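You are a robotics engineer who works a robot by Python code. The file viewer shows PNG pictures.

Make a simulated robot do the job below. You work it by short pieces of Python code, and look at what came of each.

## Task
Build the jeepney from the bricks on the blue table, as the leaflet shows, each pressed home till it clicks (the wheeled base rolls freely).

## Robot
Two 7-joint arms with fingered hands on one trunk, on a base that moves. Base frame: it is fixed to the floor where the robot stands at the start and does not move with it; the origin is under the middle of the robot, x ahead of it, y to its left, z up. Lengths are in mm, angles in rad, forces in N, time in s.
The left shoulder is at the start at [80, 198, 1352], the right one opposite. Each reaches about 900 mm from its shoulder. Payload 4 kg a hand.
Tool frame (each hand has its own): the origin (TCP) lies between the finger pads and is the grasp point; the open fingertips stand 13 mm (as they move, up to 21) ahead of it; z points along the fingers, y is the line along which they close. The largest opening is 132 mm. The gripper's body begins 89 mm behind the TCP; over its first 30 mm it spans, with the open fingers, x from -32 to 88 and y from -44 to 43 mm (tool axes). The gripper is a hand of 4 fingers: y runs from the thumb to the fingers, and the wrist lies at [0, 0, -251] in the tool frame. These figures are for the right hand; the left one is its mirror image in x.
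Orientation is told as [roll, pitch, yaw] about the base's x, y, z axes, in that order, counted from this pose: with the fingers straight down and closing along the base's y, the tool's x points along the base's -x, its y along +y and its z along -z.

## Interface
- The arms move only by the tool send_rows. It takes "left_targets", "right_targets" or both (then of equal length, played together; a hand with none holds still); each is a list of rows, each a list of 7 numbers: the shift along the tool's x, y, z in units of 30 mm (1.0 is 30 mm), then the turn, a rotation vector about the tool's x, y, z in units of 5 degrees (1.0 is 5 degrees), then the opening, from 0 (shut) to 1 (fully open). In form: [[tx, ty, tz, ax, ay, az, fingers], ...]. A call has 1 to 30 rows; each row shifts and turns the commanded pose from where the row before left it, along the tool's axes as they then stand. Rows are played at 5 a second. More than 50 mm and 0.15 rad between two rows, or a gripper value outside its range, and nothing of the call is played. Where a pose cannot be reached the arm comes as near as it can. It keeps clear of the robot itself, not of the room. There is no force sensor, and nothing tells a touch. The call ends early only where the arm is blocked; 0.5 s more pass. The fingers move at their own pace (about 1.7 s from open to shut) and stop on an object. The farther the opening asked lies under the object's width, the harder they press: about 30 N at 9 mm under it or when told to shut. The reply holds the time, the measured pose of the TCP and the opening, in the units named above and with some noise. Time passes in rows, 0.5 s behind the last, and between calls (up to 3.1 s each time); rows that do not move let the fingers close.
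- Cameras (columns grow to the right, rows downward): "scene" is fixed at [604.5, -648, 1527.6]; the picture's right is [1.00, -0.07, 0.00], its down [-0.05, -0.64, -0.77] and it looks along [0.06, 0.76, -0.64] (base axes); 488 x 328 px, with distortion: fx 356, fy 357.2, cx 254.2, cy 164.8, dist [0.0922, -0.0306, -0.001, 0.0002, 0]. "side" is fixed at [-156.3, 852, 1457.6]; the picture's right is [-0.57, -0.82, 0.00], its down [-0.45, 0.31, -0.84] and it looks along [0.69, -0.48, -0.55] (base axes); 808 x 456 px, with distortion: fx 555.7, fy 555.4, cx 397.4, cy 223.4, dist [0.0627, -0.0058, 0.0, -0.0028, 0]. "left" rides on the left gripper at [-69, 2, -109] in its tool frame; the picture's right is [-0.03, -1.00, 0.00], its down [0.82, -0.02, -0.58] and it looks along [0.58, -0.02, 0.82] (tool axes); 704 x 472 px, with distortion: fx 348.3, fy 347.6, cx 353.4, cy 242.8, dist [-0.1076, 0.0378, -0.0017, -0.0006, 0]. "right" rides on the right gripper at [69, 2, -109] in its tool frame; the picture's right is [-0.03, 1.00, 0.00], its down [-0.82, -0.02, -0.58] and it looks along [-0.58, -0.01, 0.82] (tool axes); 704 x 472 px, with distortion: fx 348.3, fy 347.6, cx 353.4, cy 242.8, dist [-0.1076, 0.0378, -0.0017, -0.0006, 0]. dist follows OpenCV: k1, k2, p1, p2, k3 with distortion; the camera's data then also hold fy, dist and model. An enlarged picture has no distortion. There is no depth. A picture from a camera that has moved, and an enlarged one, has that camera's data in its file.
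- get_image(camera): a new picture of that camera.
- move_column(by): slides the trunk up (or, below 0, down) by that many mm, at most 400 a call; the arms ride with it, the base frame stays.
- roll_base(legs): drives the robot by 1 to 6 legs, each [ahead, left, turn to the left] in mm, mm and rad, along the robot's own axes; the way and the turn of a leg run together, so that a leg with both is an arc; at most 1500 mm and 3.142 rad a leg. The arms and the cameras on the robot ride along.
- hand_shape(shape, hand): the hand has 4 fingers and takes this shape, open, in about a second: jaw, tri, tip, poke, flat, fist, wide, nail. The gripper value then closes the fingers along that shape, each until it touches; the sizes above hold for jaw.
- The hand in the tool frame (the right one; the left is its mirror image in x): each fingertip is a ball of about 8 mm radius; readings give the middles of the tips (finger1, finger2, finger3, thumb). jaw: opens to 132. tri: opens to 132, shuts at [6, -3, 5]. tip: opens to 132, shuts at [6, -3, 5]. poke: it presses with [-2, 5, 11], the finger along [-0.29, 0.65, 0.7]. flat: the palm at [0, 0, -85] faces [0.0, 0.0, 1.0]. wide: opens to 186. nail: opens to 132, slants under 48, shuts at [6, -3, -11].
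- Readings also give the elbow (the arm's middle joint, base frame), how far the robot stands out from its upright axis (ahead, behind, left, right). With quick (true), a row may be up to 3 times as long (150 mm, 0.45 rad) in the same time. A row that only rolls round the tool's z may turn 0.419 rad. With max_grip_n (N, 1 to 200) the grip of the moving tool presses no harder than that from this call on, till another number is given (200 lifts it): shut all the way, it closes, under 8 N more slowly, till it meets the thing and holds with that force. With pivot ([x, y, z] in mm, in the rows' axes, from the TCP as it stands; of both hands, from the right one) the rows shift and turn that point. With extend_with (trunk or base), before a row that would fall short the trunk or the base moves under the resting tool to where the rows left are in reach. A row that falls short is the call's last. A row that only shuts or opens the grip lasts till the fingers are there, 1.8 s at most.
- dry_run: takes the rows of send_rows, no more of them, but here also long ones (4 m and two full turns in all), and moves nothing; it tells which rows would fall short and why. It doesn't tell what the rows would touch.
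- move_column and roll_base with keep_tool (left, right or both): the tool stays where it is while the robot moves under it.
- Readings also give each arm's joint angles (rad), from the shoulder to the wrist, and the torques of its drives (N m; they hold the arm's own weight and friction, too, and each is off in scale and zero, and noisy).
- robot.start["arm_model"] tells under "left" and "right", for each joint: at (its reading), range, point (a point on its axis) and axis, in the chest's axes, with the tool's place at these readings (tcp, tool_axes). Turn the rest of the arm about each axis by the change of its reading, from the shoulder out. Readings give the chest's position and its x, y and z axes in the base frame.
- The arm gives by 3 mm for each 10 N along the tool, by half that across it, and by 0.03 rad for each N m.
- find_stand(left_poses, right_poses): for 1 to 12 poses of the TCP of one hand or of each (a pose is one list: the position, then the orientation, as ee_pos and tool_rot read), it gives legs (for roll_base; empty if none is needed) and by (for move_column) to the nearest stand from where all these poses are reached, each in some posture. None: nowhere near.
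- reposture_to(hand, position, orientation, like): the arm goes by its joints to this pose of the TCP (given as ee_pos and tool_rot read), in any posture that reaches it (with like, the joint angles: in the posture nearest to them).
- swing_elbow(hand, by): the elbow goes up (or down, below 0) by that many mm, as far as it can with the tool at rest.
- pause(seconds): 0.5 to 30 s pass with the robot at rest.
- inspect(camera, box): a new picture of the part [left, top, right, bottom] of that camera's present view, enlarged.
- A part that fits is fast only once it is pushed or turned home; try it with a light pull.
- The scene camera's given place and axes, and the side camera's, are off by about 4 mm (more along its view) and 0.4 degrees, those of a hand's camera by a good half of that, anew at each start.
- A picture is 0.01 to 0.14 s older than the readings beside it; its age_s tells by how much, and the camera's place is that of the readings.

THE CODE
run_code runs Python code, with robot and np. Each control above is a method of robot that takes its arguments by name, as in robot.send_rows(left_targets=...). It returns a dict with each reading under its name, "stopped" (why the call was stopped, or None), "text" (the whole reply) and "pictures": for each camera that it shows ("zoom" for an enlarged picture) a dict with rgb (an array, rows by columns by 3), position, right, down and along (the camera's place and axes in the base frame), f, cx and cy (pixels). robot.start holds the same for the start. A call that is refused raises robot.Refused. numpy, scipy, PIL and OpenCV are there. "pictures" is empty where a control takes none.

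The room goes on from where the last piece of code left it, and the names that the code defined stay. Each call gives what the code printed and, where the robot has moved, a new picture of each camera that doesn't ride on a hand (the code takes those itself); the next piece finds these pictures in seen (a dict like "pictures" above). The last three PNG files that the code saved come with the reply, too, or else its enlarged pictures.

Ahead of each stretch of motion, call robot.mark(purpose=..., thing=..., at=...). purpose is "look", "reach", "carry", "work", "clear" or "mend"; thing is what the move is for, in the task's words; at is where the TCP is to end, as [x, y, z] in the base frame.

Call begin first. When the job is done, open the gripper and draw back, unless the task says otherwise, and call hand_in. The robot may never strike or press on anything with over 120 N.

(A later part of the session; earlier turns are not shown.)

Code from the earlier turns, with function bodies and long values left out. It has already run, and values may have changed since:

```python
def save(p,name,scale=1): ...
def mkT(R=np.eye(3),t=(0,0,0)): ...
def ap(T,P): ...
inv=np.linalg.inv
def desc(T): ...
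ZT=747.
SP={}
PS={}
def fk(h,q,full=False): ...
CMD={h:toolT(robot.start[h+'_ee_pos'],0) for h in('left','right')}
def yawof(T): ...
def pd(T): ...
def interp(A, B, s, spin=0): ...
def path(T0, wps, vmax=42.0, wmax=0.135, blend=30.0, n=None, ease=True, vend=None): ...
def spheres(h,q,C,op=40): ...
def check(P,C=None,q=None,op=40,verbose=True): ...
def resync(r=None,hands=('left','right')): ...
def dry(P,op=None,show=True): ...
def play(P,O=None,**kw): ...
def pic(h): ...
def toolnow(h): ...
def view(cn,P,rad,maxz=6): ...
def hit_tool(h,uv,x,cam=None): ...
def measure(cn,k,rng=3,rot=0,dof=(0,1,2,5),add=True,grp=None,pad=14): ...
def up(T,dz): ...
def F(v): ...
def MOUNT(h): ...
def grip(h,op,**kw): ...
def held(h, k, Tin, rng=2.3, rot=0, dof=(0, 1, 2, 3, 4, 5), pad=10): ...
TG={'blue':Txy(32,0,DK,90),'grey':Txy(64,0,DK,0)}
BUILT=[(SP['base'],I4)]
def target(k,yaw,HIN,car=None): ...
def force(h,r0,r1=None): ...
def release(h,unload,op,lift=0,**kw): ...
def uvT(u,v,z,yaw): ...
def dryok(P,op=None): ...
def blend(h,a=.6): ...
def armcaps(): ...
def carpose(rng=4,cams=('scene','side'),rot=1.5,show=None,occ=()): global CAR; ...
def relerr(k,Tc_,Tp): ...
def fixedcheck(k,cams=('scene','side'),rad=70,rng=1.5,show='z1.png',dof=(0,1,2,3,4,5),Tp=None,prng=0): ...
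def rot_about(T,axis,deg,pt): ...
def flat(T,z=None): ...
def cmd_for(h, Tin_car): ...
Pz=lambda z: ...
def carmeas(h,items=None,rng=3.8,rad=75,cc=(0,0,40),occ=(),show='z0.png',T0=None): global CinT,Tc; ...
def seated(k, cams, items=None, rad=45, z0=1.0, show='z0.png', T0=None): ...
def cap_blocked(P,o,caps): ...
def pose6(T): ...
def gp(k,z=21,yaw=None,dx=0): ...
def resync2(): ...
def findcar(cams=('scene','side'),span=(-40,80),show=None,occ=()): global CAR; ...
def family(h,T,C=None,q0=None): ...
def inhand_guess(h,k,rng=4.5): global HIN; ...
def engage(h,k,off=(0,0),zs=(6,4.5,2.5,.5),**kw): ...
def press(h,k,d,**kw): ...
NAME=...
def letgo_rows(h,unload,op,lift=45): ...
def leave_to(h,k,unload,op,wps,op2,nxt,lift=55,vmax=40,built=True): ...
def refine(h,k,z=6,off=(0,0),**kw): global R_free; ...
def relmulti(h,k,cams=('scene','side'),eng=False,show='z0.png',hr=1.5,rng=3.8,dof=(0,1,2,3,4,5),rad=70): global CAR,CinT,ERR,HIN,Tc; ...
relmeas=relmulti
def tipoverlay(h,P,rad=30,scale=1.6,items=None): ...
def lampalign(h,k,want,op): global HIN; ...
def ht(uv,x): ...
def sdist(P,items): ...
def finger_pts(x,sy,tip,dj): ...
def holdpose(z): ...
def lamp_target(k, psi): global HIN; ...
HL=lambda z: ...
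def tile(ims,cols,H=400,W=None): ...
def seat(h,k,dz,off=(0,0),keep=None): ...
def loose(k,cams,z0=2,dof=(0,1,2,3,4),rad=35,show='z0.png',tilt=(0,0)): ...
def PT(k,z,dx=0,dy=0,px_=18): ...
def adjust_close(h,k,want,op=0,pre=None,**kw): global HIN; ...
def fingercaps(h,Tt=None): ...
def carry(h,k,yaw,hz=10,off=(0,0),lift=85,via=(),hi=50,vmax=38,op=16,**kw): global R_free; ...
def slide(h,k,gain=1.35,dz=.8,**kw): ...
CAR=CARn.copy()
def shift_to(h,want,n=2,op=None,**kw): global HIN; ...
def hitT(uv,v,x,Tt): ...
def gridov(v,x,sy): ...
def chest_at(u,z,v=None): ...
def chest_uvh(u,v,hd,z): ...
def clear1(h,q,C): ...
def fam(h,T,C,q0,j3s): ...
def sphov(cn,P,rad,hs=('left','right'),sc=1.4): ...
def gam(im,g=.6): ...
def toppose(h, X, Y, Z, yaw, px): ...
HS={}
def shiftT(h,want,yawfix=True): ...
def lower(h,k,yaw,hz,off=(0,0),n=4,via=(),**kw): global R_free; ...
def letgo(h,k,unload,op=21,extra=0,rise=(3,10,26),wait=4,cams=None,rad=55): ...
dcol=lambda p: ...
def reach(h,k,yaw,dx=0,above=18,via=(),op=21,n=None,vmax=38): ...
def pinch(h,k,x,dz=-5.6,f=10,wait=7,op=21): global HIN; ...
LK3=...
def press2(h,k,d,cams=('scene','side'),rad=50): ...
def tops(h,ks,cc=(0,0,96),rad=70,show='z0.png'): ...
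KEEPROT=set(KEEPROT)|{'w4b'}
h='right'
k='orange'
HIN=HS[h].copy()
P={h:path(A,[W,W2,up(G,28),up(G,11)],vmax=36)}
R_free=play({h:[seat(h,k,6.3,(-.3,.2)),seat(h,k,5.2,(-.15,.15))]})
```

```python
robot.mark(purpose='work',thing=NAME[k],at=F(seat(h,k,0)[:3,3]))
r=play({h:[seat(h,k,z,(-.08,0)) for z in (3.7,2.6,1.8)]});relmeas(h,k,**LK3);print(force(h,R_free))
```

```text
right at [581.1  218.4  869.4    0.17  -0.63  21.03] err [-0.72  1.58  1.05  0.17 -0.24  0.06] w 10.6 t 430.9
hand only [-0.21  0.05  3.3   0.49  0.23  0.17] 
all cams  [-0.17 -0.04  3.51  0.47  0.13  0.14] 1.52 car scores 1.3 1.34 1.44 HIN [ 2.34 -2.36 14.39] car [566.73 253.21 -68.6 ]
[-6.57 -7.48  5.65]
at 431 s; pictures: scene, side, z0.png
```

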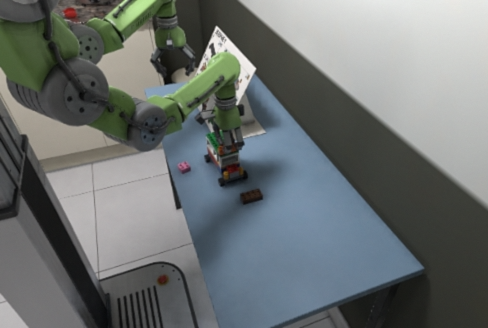

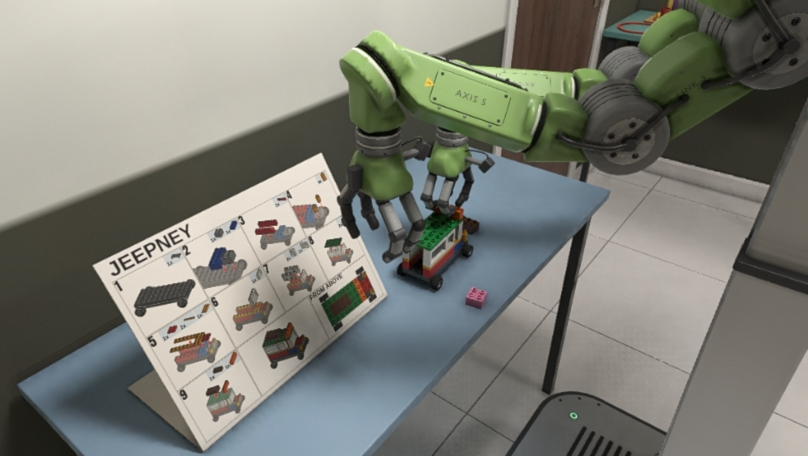

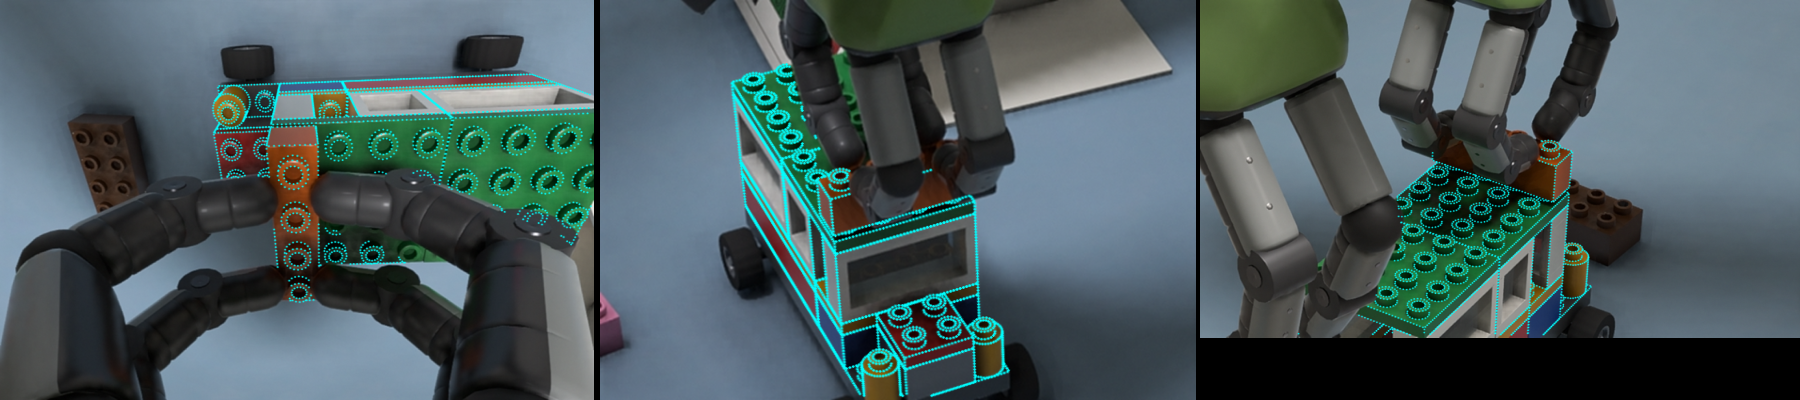

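```python
A=CMD[h];APRE=A.copy()
Ts=[mkT(t=-CAR[:3,1]*1.2*s+CAR[:3,0]*.6*s)@up(A,-11.5*s) for s in (.2,.4,.6,.8,1)]
r=play({h:Ts})
relmeas(h,k,eng=True,**LK3);print(force(h,R_free),r[h+'_fingertips'])
```

```text
right at [581.2  218.2  864.6    0.34  -1.03  21.03] err [ 0.28  2.37  7.75  0.34 -0.64  0.06] w 12.3 t 432.3
hand only [-0.17  0.11 -0.02  0.48  0.17  0.1 ] 
all cams  [-0.18 -0.02  0.08  0.25  0.23  0.13] 1.43 car scores 1.27 1.32 1.42 HIN [ 2.56 -2.32 13.45] car [566.28 254.68 -68.64]
[ -2.18  -4.4  -11.6 ] [[18.2, 12.1, -12.7], [-17.9, 13.5, -10.3], [-18.5, -12.9, -11.3], [17.7, -13.5, -12.5]]
at 432 s; pictures: scene, side, z0.png
```

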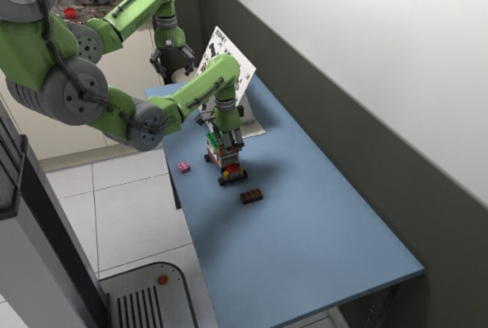

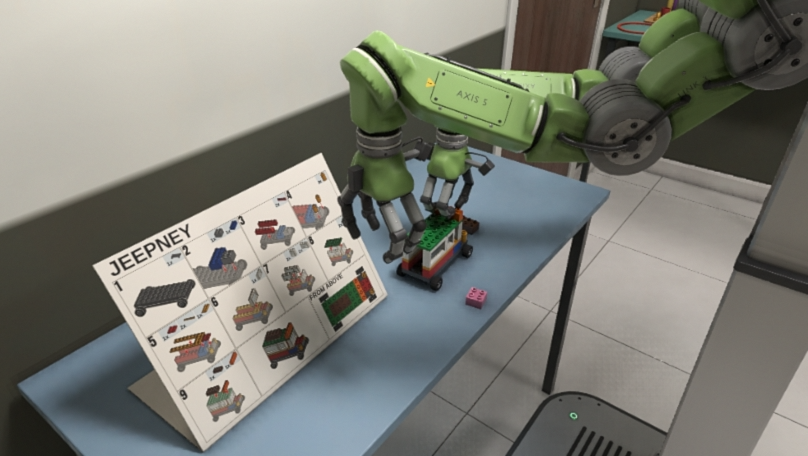

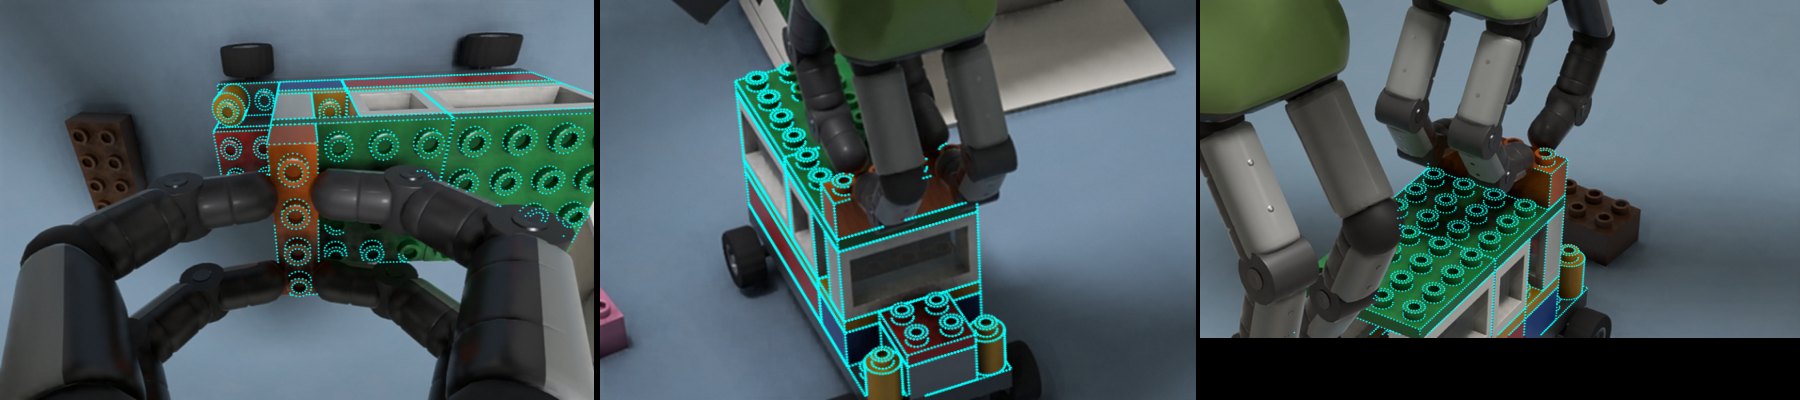

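```python
A0=CMD[h];play({h:[up(A0,-2)]});print('F',force(h,R_free))
B=CMD[h];A=mkT(t=-CAR[:3,1]*.3-CAR[:3,0]*.5)@up(APRE,-3.4)
Ts=[interp(B,A,s) for s in(.3,.58,.8,.93,1)]+[A]*4+[up(A,z) for z in (3,10,26)];ops=[0]*5+[23]*4+[26,30,34]
robot.mark(purpose='clear',thing=NAME[k],at=F(Ts[-1][:3,3]))
r=play({h:Ts},{h:ops});print(r[h+'_fingertips'])
if not any(b[1] is TG[k] for b in BUILT): BUILT.append((SP[k],TG[k]))
findcar(span=(-12,12));T=loose(k,('scene','side',h),z0=.3,rad=60)
T,im=measure('scene','brown',rng=3,add=False);T,im2=measure('side','brown',rng=3,add=False);print(desc(inv(CAR)@PS['brown']))
```

```text
right at [581.3  218.1  864.3    0.46  -1.03  20.97] err [ 0.38  2.27  9.45  0.46 -0.64  0.  ] w 12.7 t 432.7
F [  3.55   2.9  -25.13]
right at [581.7  219.3  890.1    0.17  -0.63  20.91] err [ 0.35  2.12 -0.85  0.17 -0.24 -0.05] w 32.3 t 436.4
[[17.8, 24.7, -11.1], [-18.0, 24.9, -11.5], [-18.3, -24.8, -11.4], [18.8, -25.0, -10.7]]
[[  1.28   3.     0.  ]
 [  0.86 -13.     0.  ]
 [  0.78  -1.     0.  ]]
car [567.13 252.25 -68.52] moved [-0.43 -0.09  0.11] 1.4
scene 1.35; side 1.52; right 1.33; orange [ 0.01  0.01  0.07  0.05 -0.07  0.  ] 1.42
scene brown [ 0.23 -0.04  0.06] [ 0.32  1.76 -1.81  0.03] 1.33
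side brown [ 0.19 -0.15 -0.4 ] [ 6.82 -6.45 -5.86 -0.37] 0.81
[159.18  19.67  -0.07   0.     0.    85.62]
at 436 s; pictures: scene, side, z0.png
```

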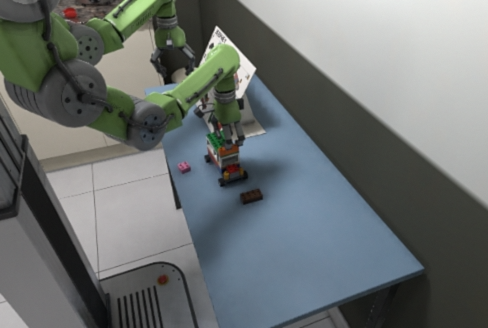

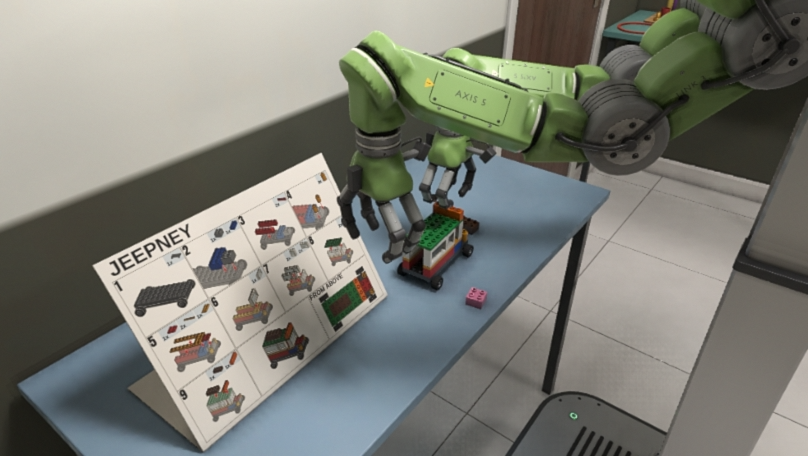

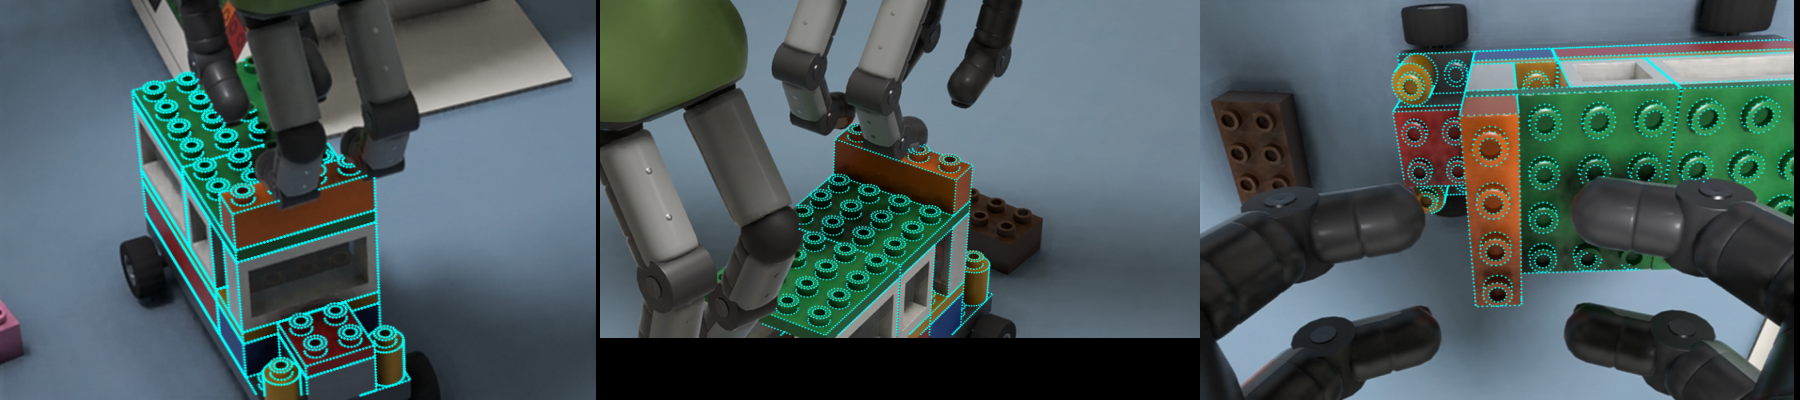

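```python
k='brown';A=CMD[h];G=gp(k,19.2-5.9,17.1,0)
W=mkT(t=CAR[:3,0]*78+CAR[:3,1]*8+[0,0,6])@A
P={h:path(A,[W,up(G,75),up(G,15)],vmax=36)}
print([np.round(ap(inv(CAR),p[:3,3])).tolist() for p in P[h]])
def carclear(P,op):
    m=1e9
    for T in P:
        for sx in(-18,18):
            for sy in(-1,1):
                ay=op/2+7;t=np.array([sx,sy*ay,-11.]);d=t+[0,sy*20,-9];kn=np.array([sx,sy*(ay*.7+38),-50.]);root=np.array([sx,sy*32,-92.])
                pts=[(t+[0,0,8],4)]+[(t+(d-t)*s,9+2*s) for s in np.linspace(0,1,4)]+[(d+(kn-d)*s,12.5) for s in np.linspace(0,1,5)]+[(kn+(root-kn)*s,14) for s in np.linspace(0,1,6)]
                for p,rr in pts:
                    pc=ap(inv(CAR)@T,p)
                    for lo,hi in(((-80,-32,0),(48,32,107)),((32,-32,0),(48,32,126)),((48,-32,0),(80,32,62)),((45,-52,0),(80,52,32))):
                        m=min(m,np.linalg.norm(np.maximum(0,np.maximum(np.array(lo)-pc,pc-np.array(hi))))-rr)
    return m
print(carclear(P[h],39),carclear([G],39))
q=check(P,op=40);_,pp,_=fk('right',q['right'],True);print('dcol',round(dcol(pp[2])),round(dcol(pp[3])));dry(P)
```

```text
[[54.0, 2.0, 143.0], [85.0, 5.0, 146.0], [116.0, 9.0, 140.0], [138.0, 14.0, 117.0], [154.0, 18.0, 90.0], [159.0, 20.0, 59.0], [159.0, 20.0, 38.0], [159.0, 20.0, 28.0]]
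12.877511209239884 7.457917839724264
{'leaf': 169.1, 'wall': 283.65, 'arms': 195.33, 'ik': 0.01, 'j7': 1.45} {'right': array([-0.38,  0.14,  0.22,  1.05,  2.63,  1.68,  1.45])}
dcol 205 268
DRY: every row is in reach
at 436 s; pictures: scene, side
```

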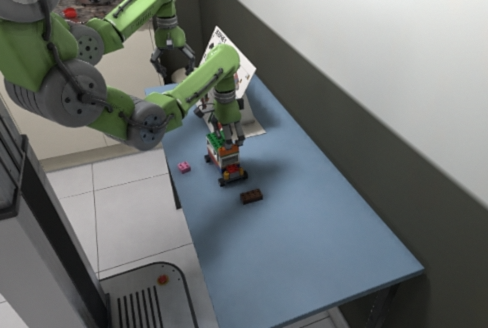

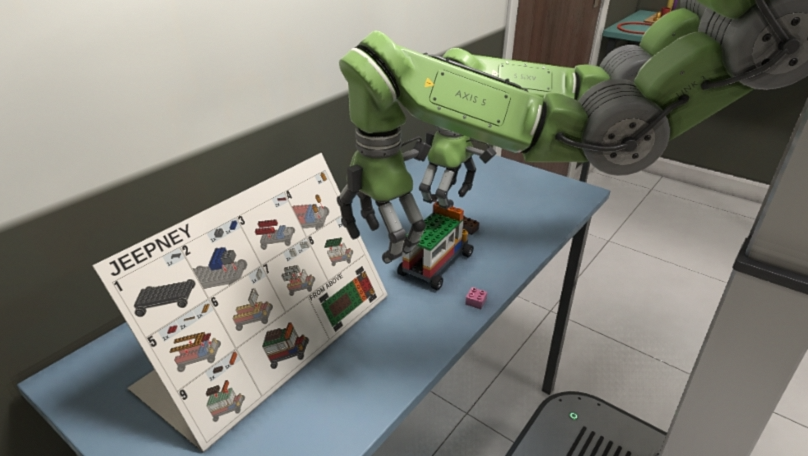

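```python
robot.mark(purpose='reach',thing=NAME[k],at=F(G[:3,3]))
r=play(P,{h:37});inhand_guess(h,k);HS[h]=HIN.copy();print(r[h+'_fingertips']);carpose(show='z1.png')
```

```text
right at [642.9  111.9  775.    -0.    -0.06  17.19] err [-0.81  0.58 -2.1  -0.   -0.06  0.09] w 36.0 t 438.5
right brown [ 0.85 -0.28 -0.01] [ 0.97 -0.21 -0.27  0.05] 1.2
brown in hand [ 0.46 -1.48 25.78] [-179.88    0.06 -179.83] 1.29
[[17.9, 26.8, -11.1], [-18.5, 27.0, -10.3], [-17.6, -26.5, -10.1], [18.0, -25.5, -11.2]]
car [567.16 252.21 -68.51] moved [0.04 0.01 0.01] 1.49
at 438 s; pictures: scene, side, z0.png, z1.png
```

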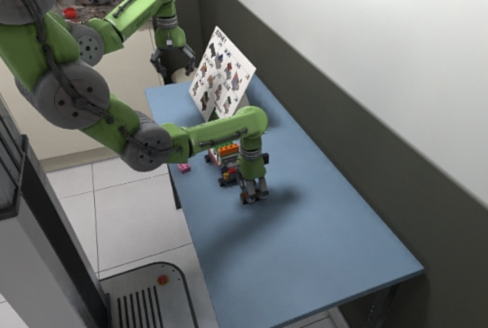

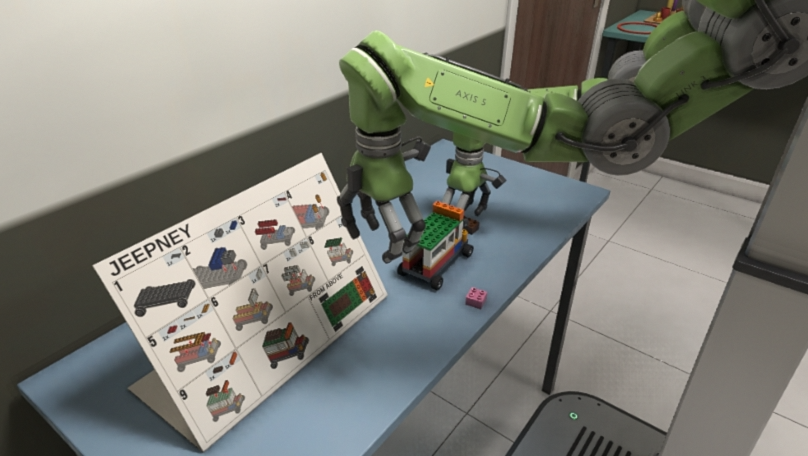

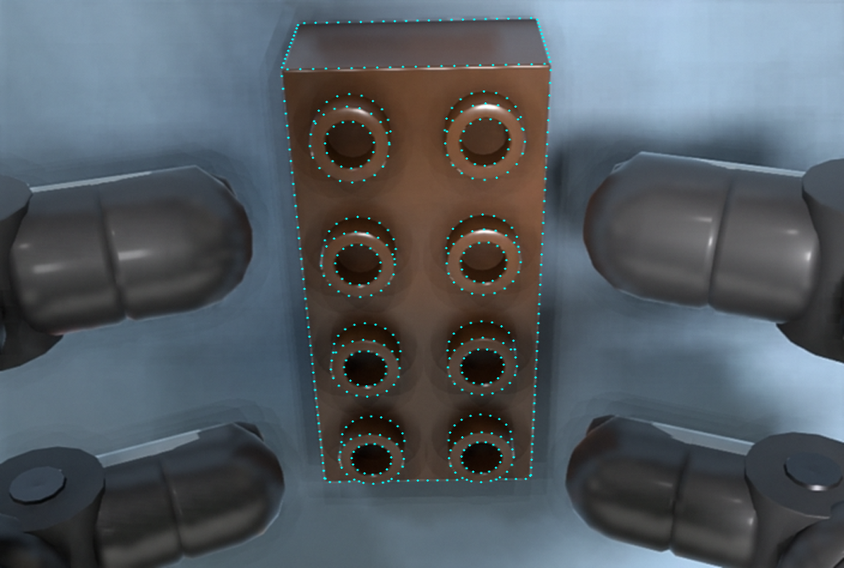

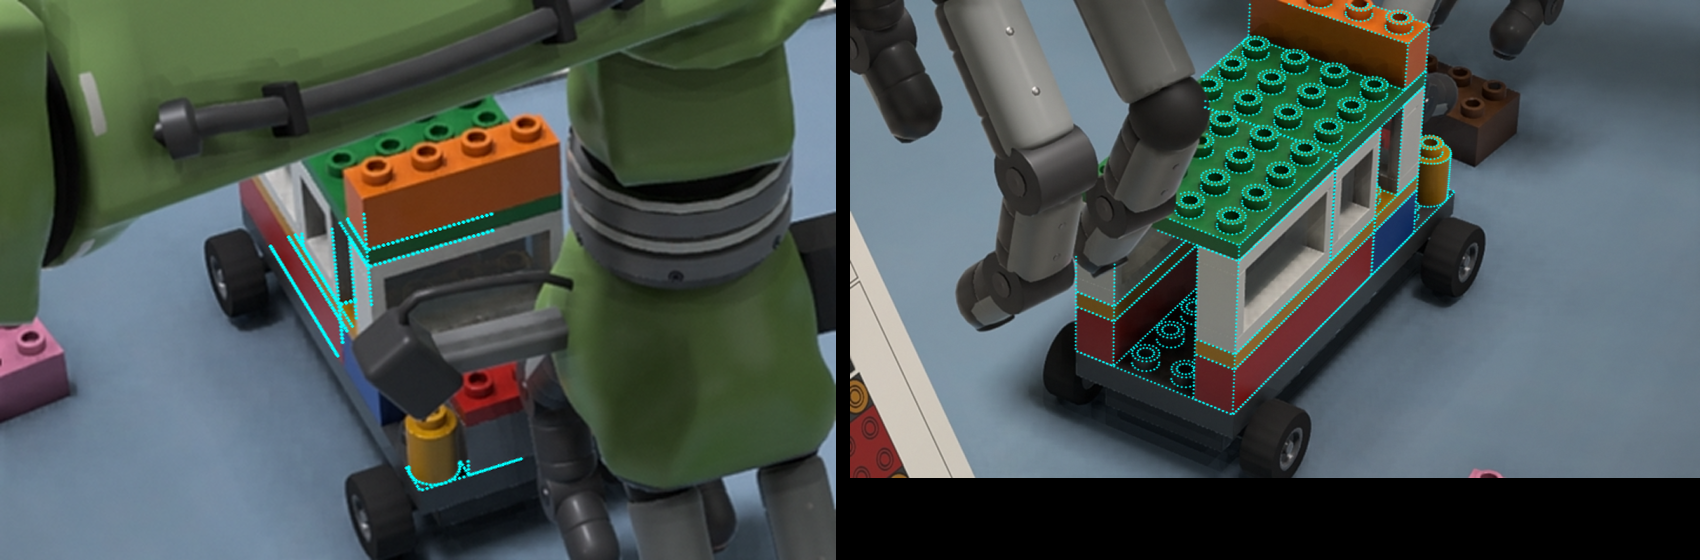

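```python
pinch(h,k,.4,dz=-5.9,f=8,wait=8,op=37)
```

```text
right at [645.1  112.1  763.6   -0.23   0.    16.79] err [ 1.39  0.97 -1.01 -0.23  0.   -0.15] w 25.8 t 442.1
[[18.1, 19.1, -11.1], [-17.6, 19.6, -11.2], [-18.5, -20.2, -10.9], [18.7, -22.2, -11.1]]
brown in hand [ 2.04 -2.09 14.89] [-179.71    0.07  179.22] 1.3
at 442 s; pictures: scene, side, z0.png
```

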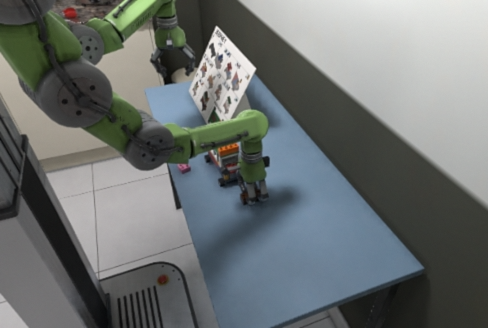

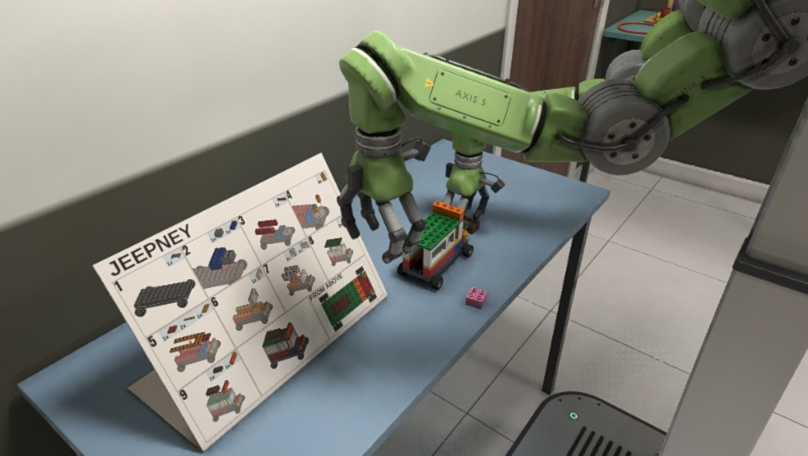

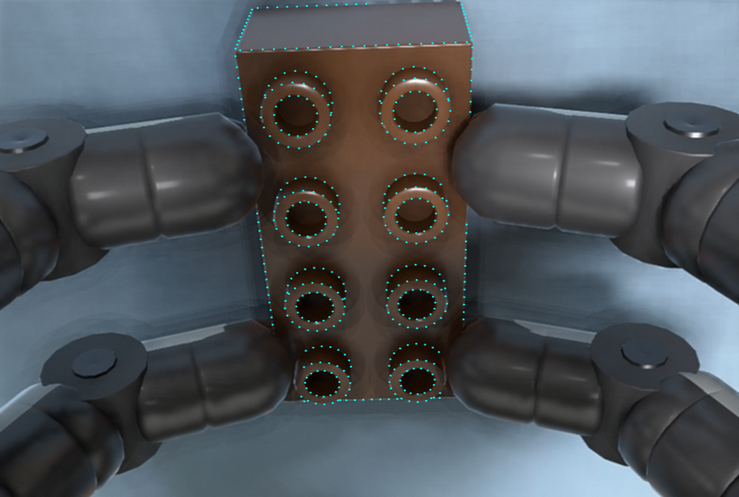

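```python
G=target(k,111,HIN);robot.mark(purpose='carry',thing=NAME[k],at=F(G[:3,3]))
A=CMD[h];r=play({h:[up(A,z) for z in (2,6,13)]})
HS[h],im=held(h,k,HS[h]);HIN=HS[h].copy();save(im,'z0.png',.7);print(r[h+'_fingertips'])
G=target(k,111,HIN);A=CMD[h]
W=interp(A,G,.3);W[:2,3]=A[:2,3]+(G[:2,3]-A[:2,3])*.03;W[2,3]=ZT+125
W2=interp(A,G,.55);W2[:2,3]=A[:2,3]+(G[:2,3]-A[:2,3])*.3;W2[2,3]=ZT+164
W3=interp(A,G,.97);W3[:2,3]=G[:2,3];W3[2,3]=ZT+160
P={h:path(A,[W,W2,W3,up(G,11)],vmax=36,blend=22)}
print([np.round(ap(inv(CAR),p[:3,3])).tolist()+[round(yawof(p))] for p in P[h]]);print(carclear(P[h],27))
q=check(P,op=27);_,pp,_=fk('right',q['right'],True);print('dcol',round(dcol(pp[2])),round(dcol(pp[3])));dry(P)
```

```text
right at [643.3  111.5  777.6   -0.11   0.    16.79] err [-0.41  0.37 -0.01 -0.11  0.   -0.15] w 25.7 t 443.1
brown in hand [ 1.92 -2.02 15.14] [-179.41    0.11  179.2 ] 1.35
[[18.1, 19.1, -11.1], [-17.6, 19.6, -11.2], [-18.5, -20.2, -10.9], [18.7, -22.2, -11.1]]
[[159.0, 19.0, 41.0, 21], [157.0, 19.0, 66.0, 28], [156.0, 19.0, 90.0, 35], [153.0, 19.0, 114.0, 42], [143.0, 18.0, 131.0, 49], [128.0, 16.0, 144.0, 56], [112.0, 14.0, 155.0, 64], [93.0, 12.0, 162.0, 71], [69.0, 9.0, 163.0, 78], [44.0, 7.0, 162.0, 85], [20.0, 4.0, 162.0, 92], [-5.0, 1.0, 161.0, 99], [-29.0, -2.0, 158.0, 107], [-34.0, -2.0, 139.0, 110], [-34.0, -2.0, 129.0, 111]]
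20.268667616968514
{'leaf': 101.25, 'wall': 283.89, 'arms': 109.09, 'ik': 0.0, 'j7': 1.37} {'right': array([-0.79,  0.28,  0.4 ,  0.92,  2.5 ,  1.94,  0.1 ])}
dcol 203 276
DRY: every row is in reach
at 443 s; pictures: scene, side, z0.png
```

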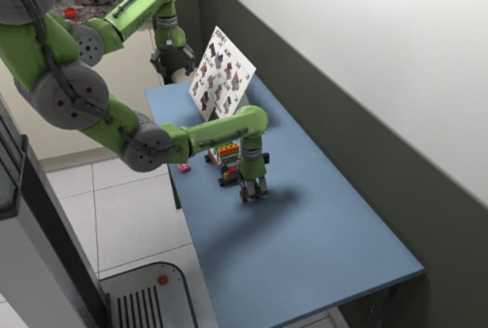

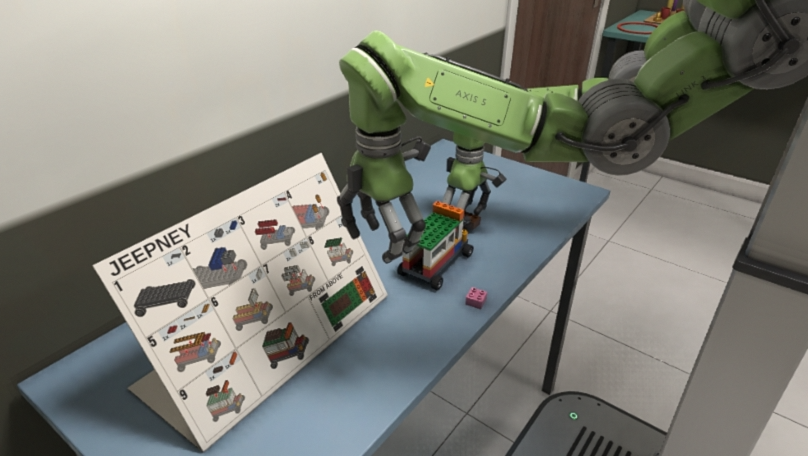

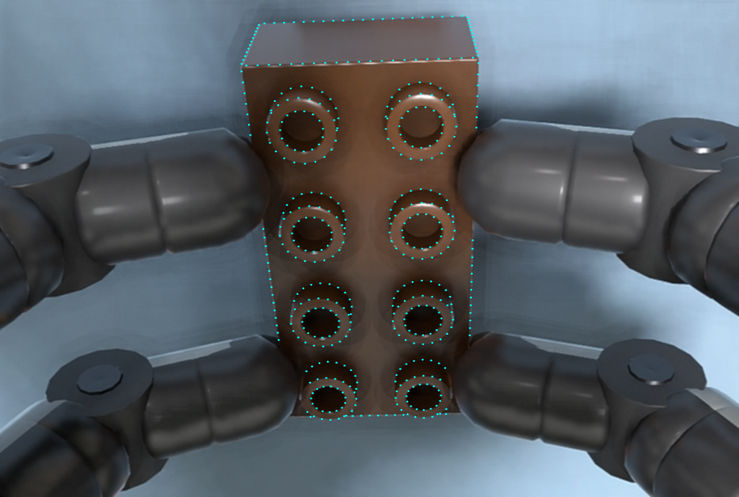

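```python
R_free=play(P);relmeas(h,k,hr=2.3,**LK3)
```

```text
right at [554.1  283.   877.2   -0.52   0.11 110.64] err [ 1.38 -0.04 -0.18  0.07  0.01 -0.05] w 25.7 t 446.5
hand only [ 0.33 -0.16 10.45 -0.48 -0.37 -0.16] 
all cams  [ 0.45 -0.12 10.58 -0.25 -0.52 -0.2 ] 1.3 car scores 1.21 1.33 1.31 HIN [ 2.18 -2.1  15.03] car [567.08 252.3  -68.53]
at 447 s; pictures: scene, side, z0.png
```

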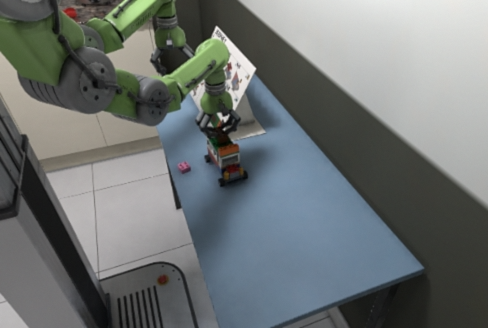

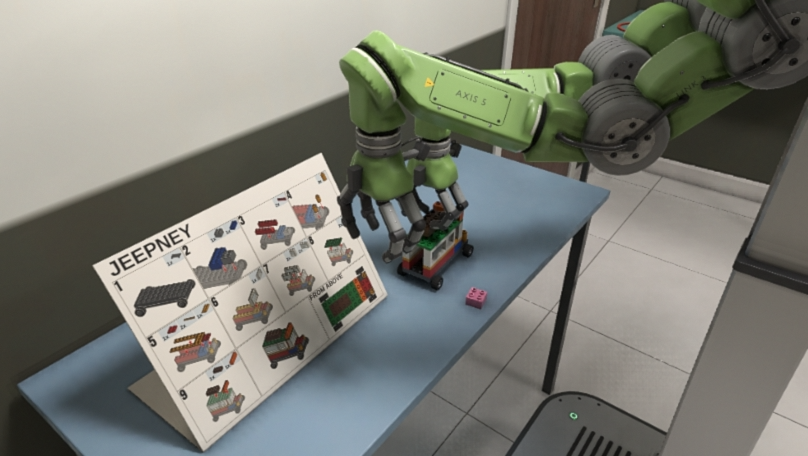

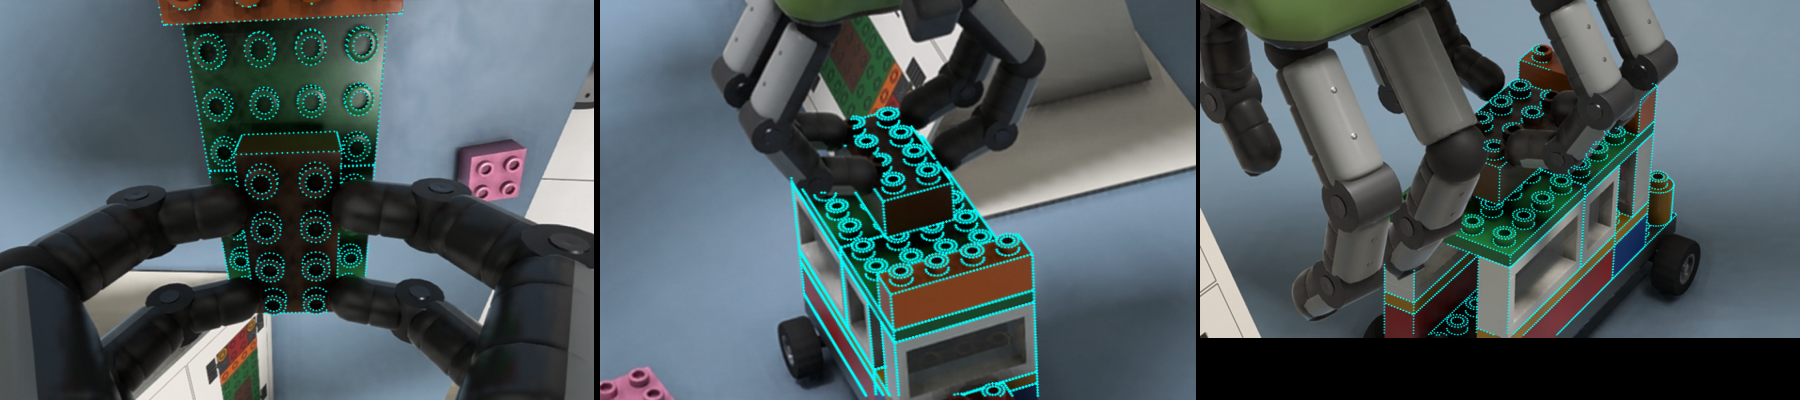

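```python
KEEPROT.add(k)
refine(h,k,z=5.6,off=(.1,.1),**LK3)
```

```text
right at [554.5  284.4  871.    -0.57   0.11 110.58] err [ 1.69  0.96 -1.4   0.01  0.01 -0.11] w 25.7 t 447.4
hand only [ 0.23 -0.05  4.54 -0.18 -0.3  -0.28] 
all cams  [ 0.25 -0.06  4.54 -0.16 -0.37 -0.25] 1.25 car scores 1.17 1.32 1.31 HIN [ 2.12 -2.07 15.1 ] car [567.15 252.33 -68.49]
at 447 s; pictures: scene, side, z0.png
```

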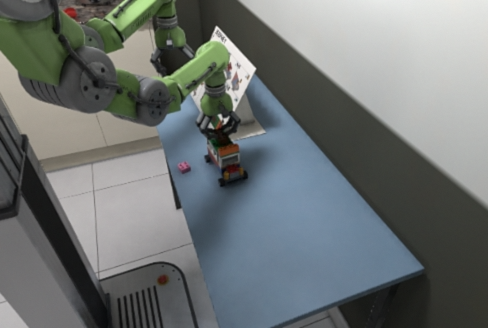

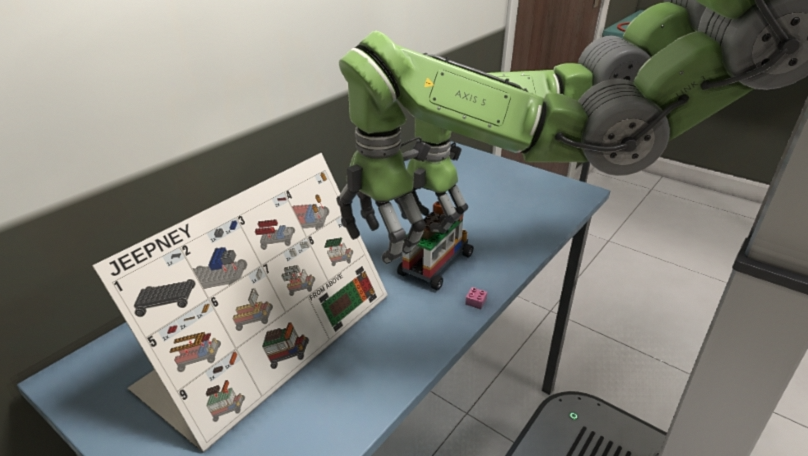

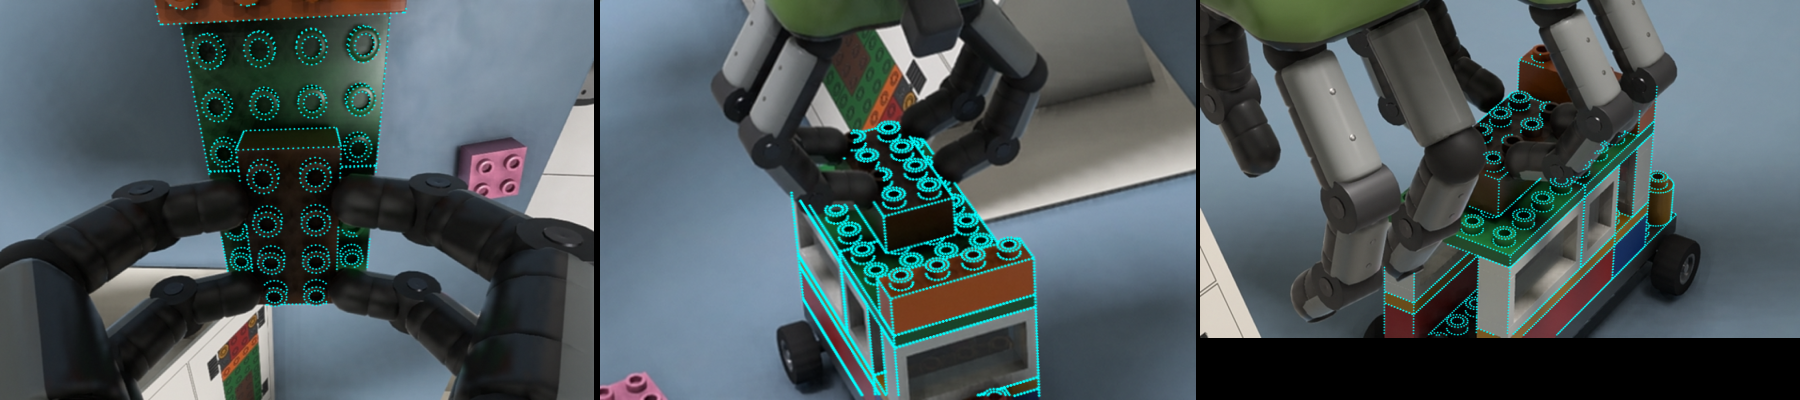

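```python
robot.mark(purpose='work',thing=NAME[k],at=F(seat(h,k,0)[:3,3]))
r=play({h:[seat(h,k,z,(.1,.05)) for z in (3.6,2.7,2.0)]});relmeas(h,k,**LK3);print(force(h,R_free))
```

```text
right at [553.8  286.   870.4   -0.57   0.   110.58] err [ 0.93  2.38  0.55  0.01 -0.11 -0.11] w 25.7 t 448.2
hand only [ 0.03  0.12  3.72 -0.41 -0.26 -0.3 ] 
all cams  [ 0.09  0.07  3.79 -0.49 -0.34 -0.3 ] 1.27 car scores 1.21 1.31 1.32 HIN [ 2.18 -2.02 14.92] car [566.72 252.94 -68.38]
[ 4.86  5.05 -9.59]
at 448 s; pictures: scene, side, z0.png
```

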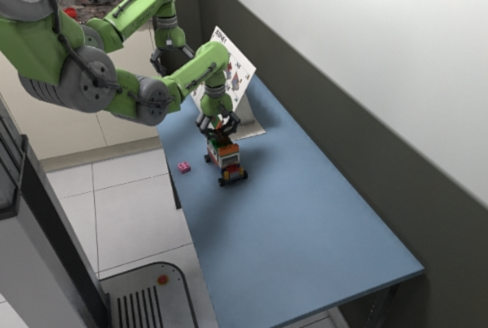

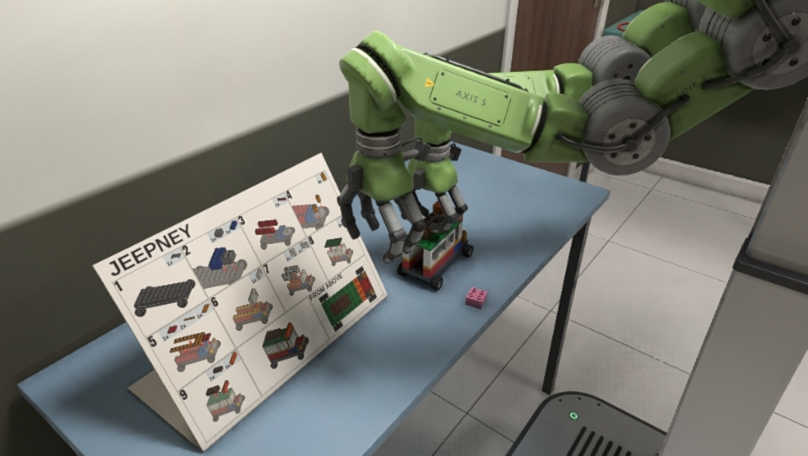

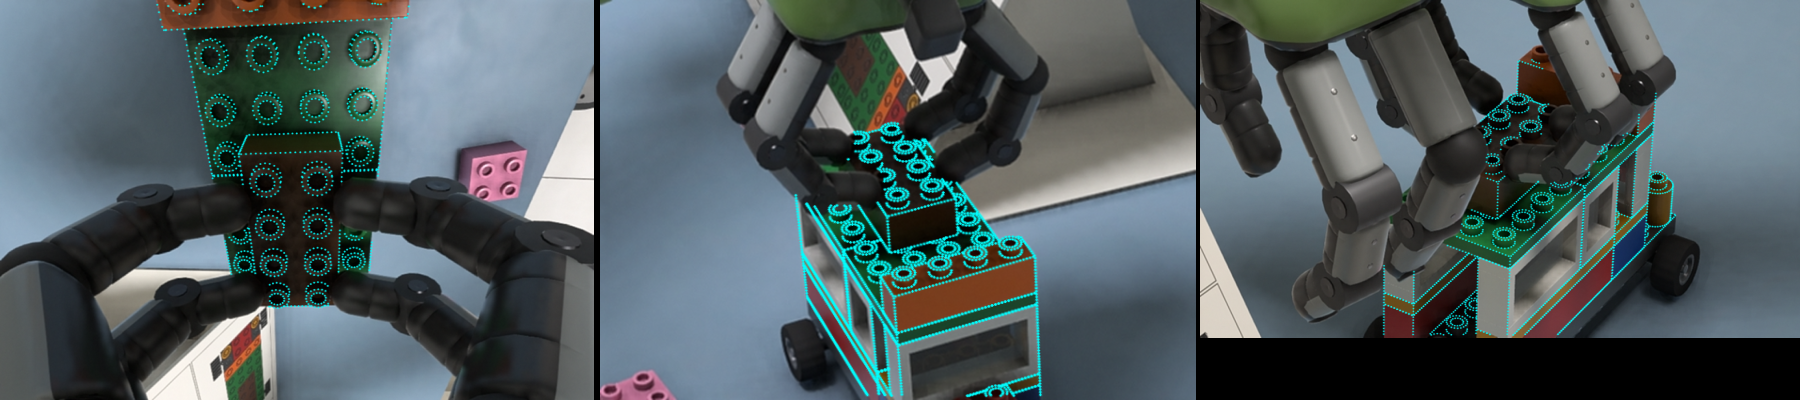

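```python
A=CMD[h];APRE=A.copy()
Ts=[mkT(t=-CAR[:3,1]*1.2*s+CAR[:3,0]*.9*s)@up(A,-10*s) for s in (.22,.48,.75,1)]
r=play({h:Ts})
relmeas(h,k,eng=True,**LK3);print(force(h,R_free),r[h+'_fingertips'])
```

```text
right at [553.9  286.1  868.    -0.8   -0.46 110.64] err [ 1.82  3.76  8.15 -0.21 -0.56 -0.05] w 27.0 t 449.4
hand only [-0.06  0.21  2.72  0.21 -0.72 -0.28] 
all cams  [ 0.05  0.15  2.83  0.12 -0.84 -0.25] 1.24 car scores 1.19 1.31 1.33 HIN [ 2.43 -1.77 13.51] car [566.31 254.02 -68.38]
[  1.02  -0.69 -16.45] [[17.9, 19.9, -11.5], [-18.2, 21.8, -11.4], [-18.5, -20.2, -10.9], [17.7, -22.1, -12.4]]
at 450 s; pictures: scene, side, z0.png
```

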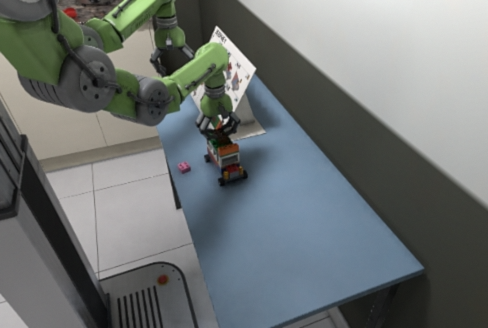

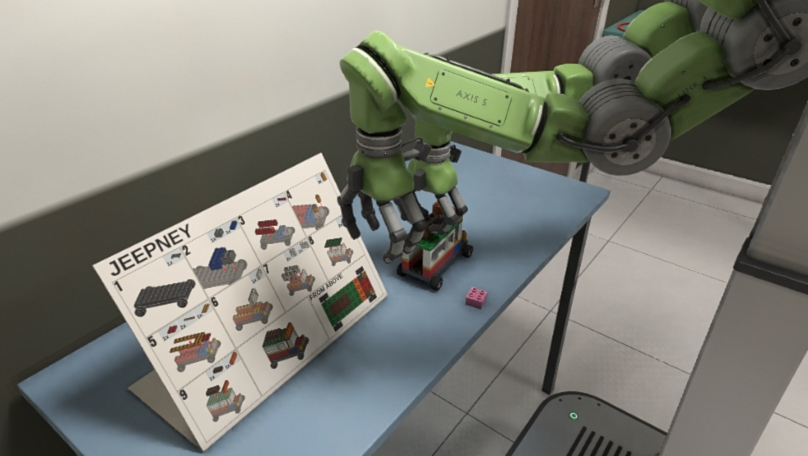

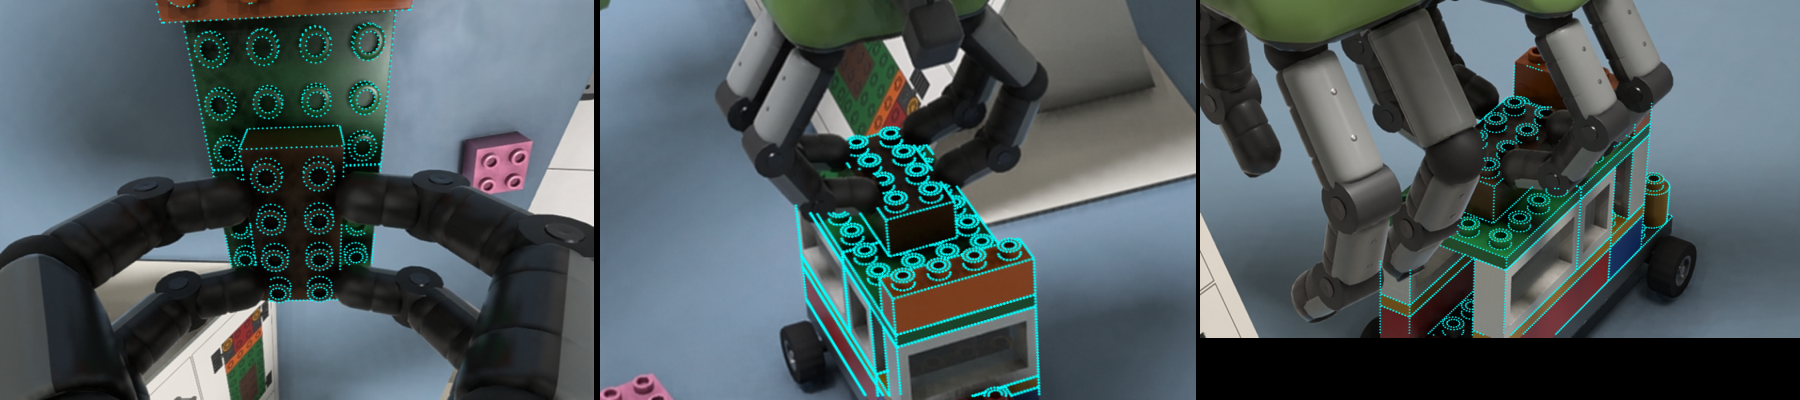

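```python
A=CMD[h]
Ts=[mkT(t=-CAR[:3,1]*.7*s+CAR[:3,0]*.7*s)@up(A,-7.5*s) for s in (.25,.52,.8,1)]
r=play({h:Ts},max_grip_n=14)
relmeas(h,k,eng=True,**LK3);print(force(h,R_free),r[h+'_fingertips'])
```

```text
right at [552.5  287.2  863.7   -1.15  -0.74 110.64] err [ 0.81  5.77 11.35 -0.56 -0.85 -0.05] w 27.6 t 450.6
hand only [ 0.11  0.14  0.17 -0.11  0.03 -0.2 ] 
all cams  [ 0.1   0.14  0.11 -0.05 -0.01 -0.17] 1.23 car scores 1.13 1.3 1.32 HIN [ 2.34 -1.6  12.62] car [565.8  255.17 -68.38]
[  8.35  11.53 -38.1 ] [[18.0, 20.4, -13.6], [-18.2, 21.8, -11.4], [-18.3, -20.8, -11.9], [17.7, -22.1, -12.4]]
at 451 s; pictures: scene, side, z0.png
```

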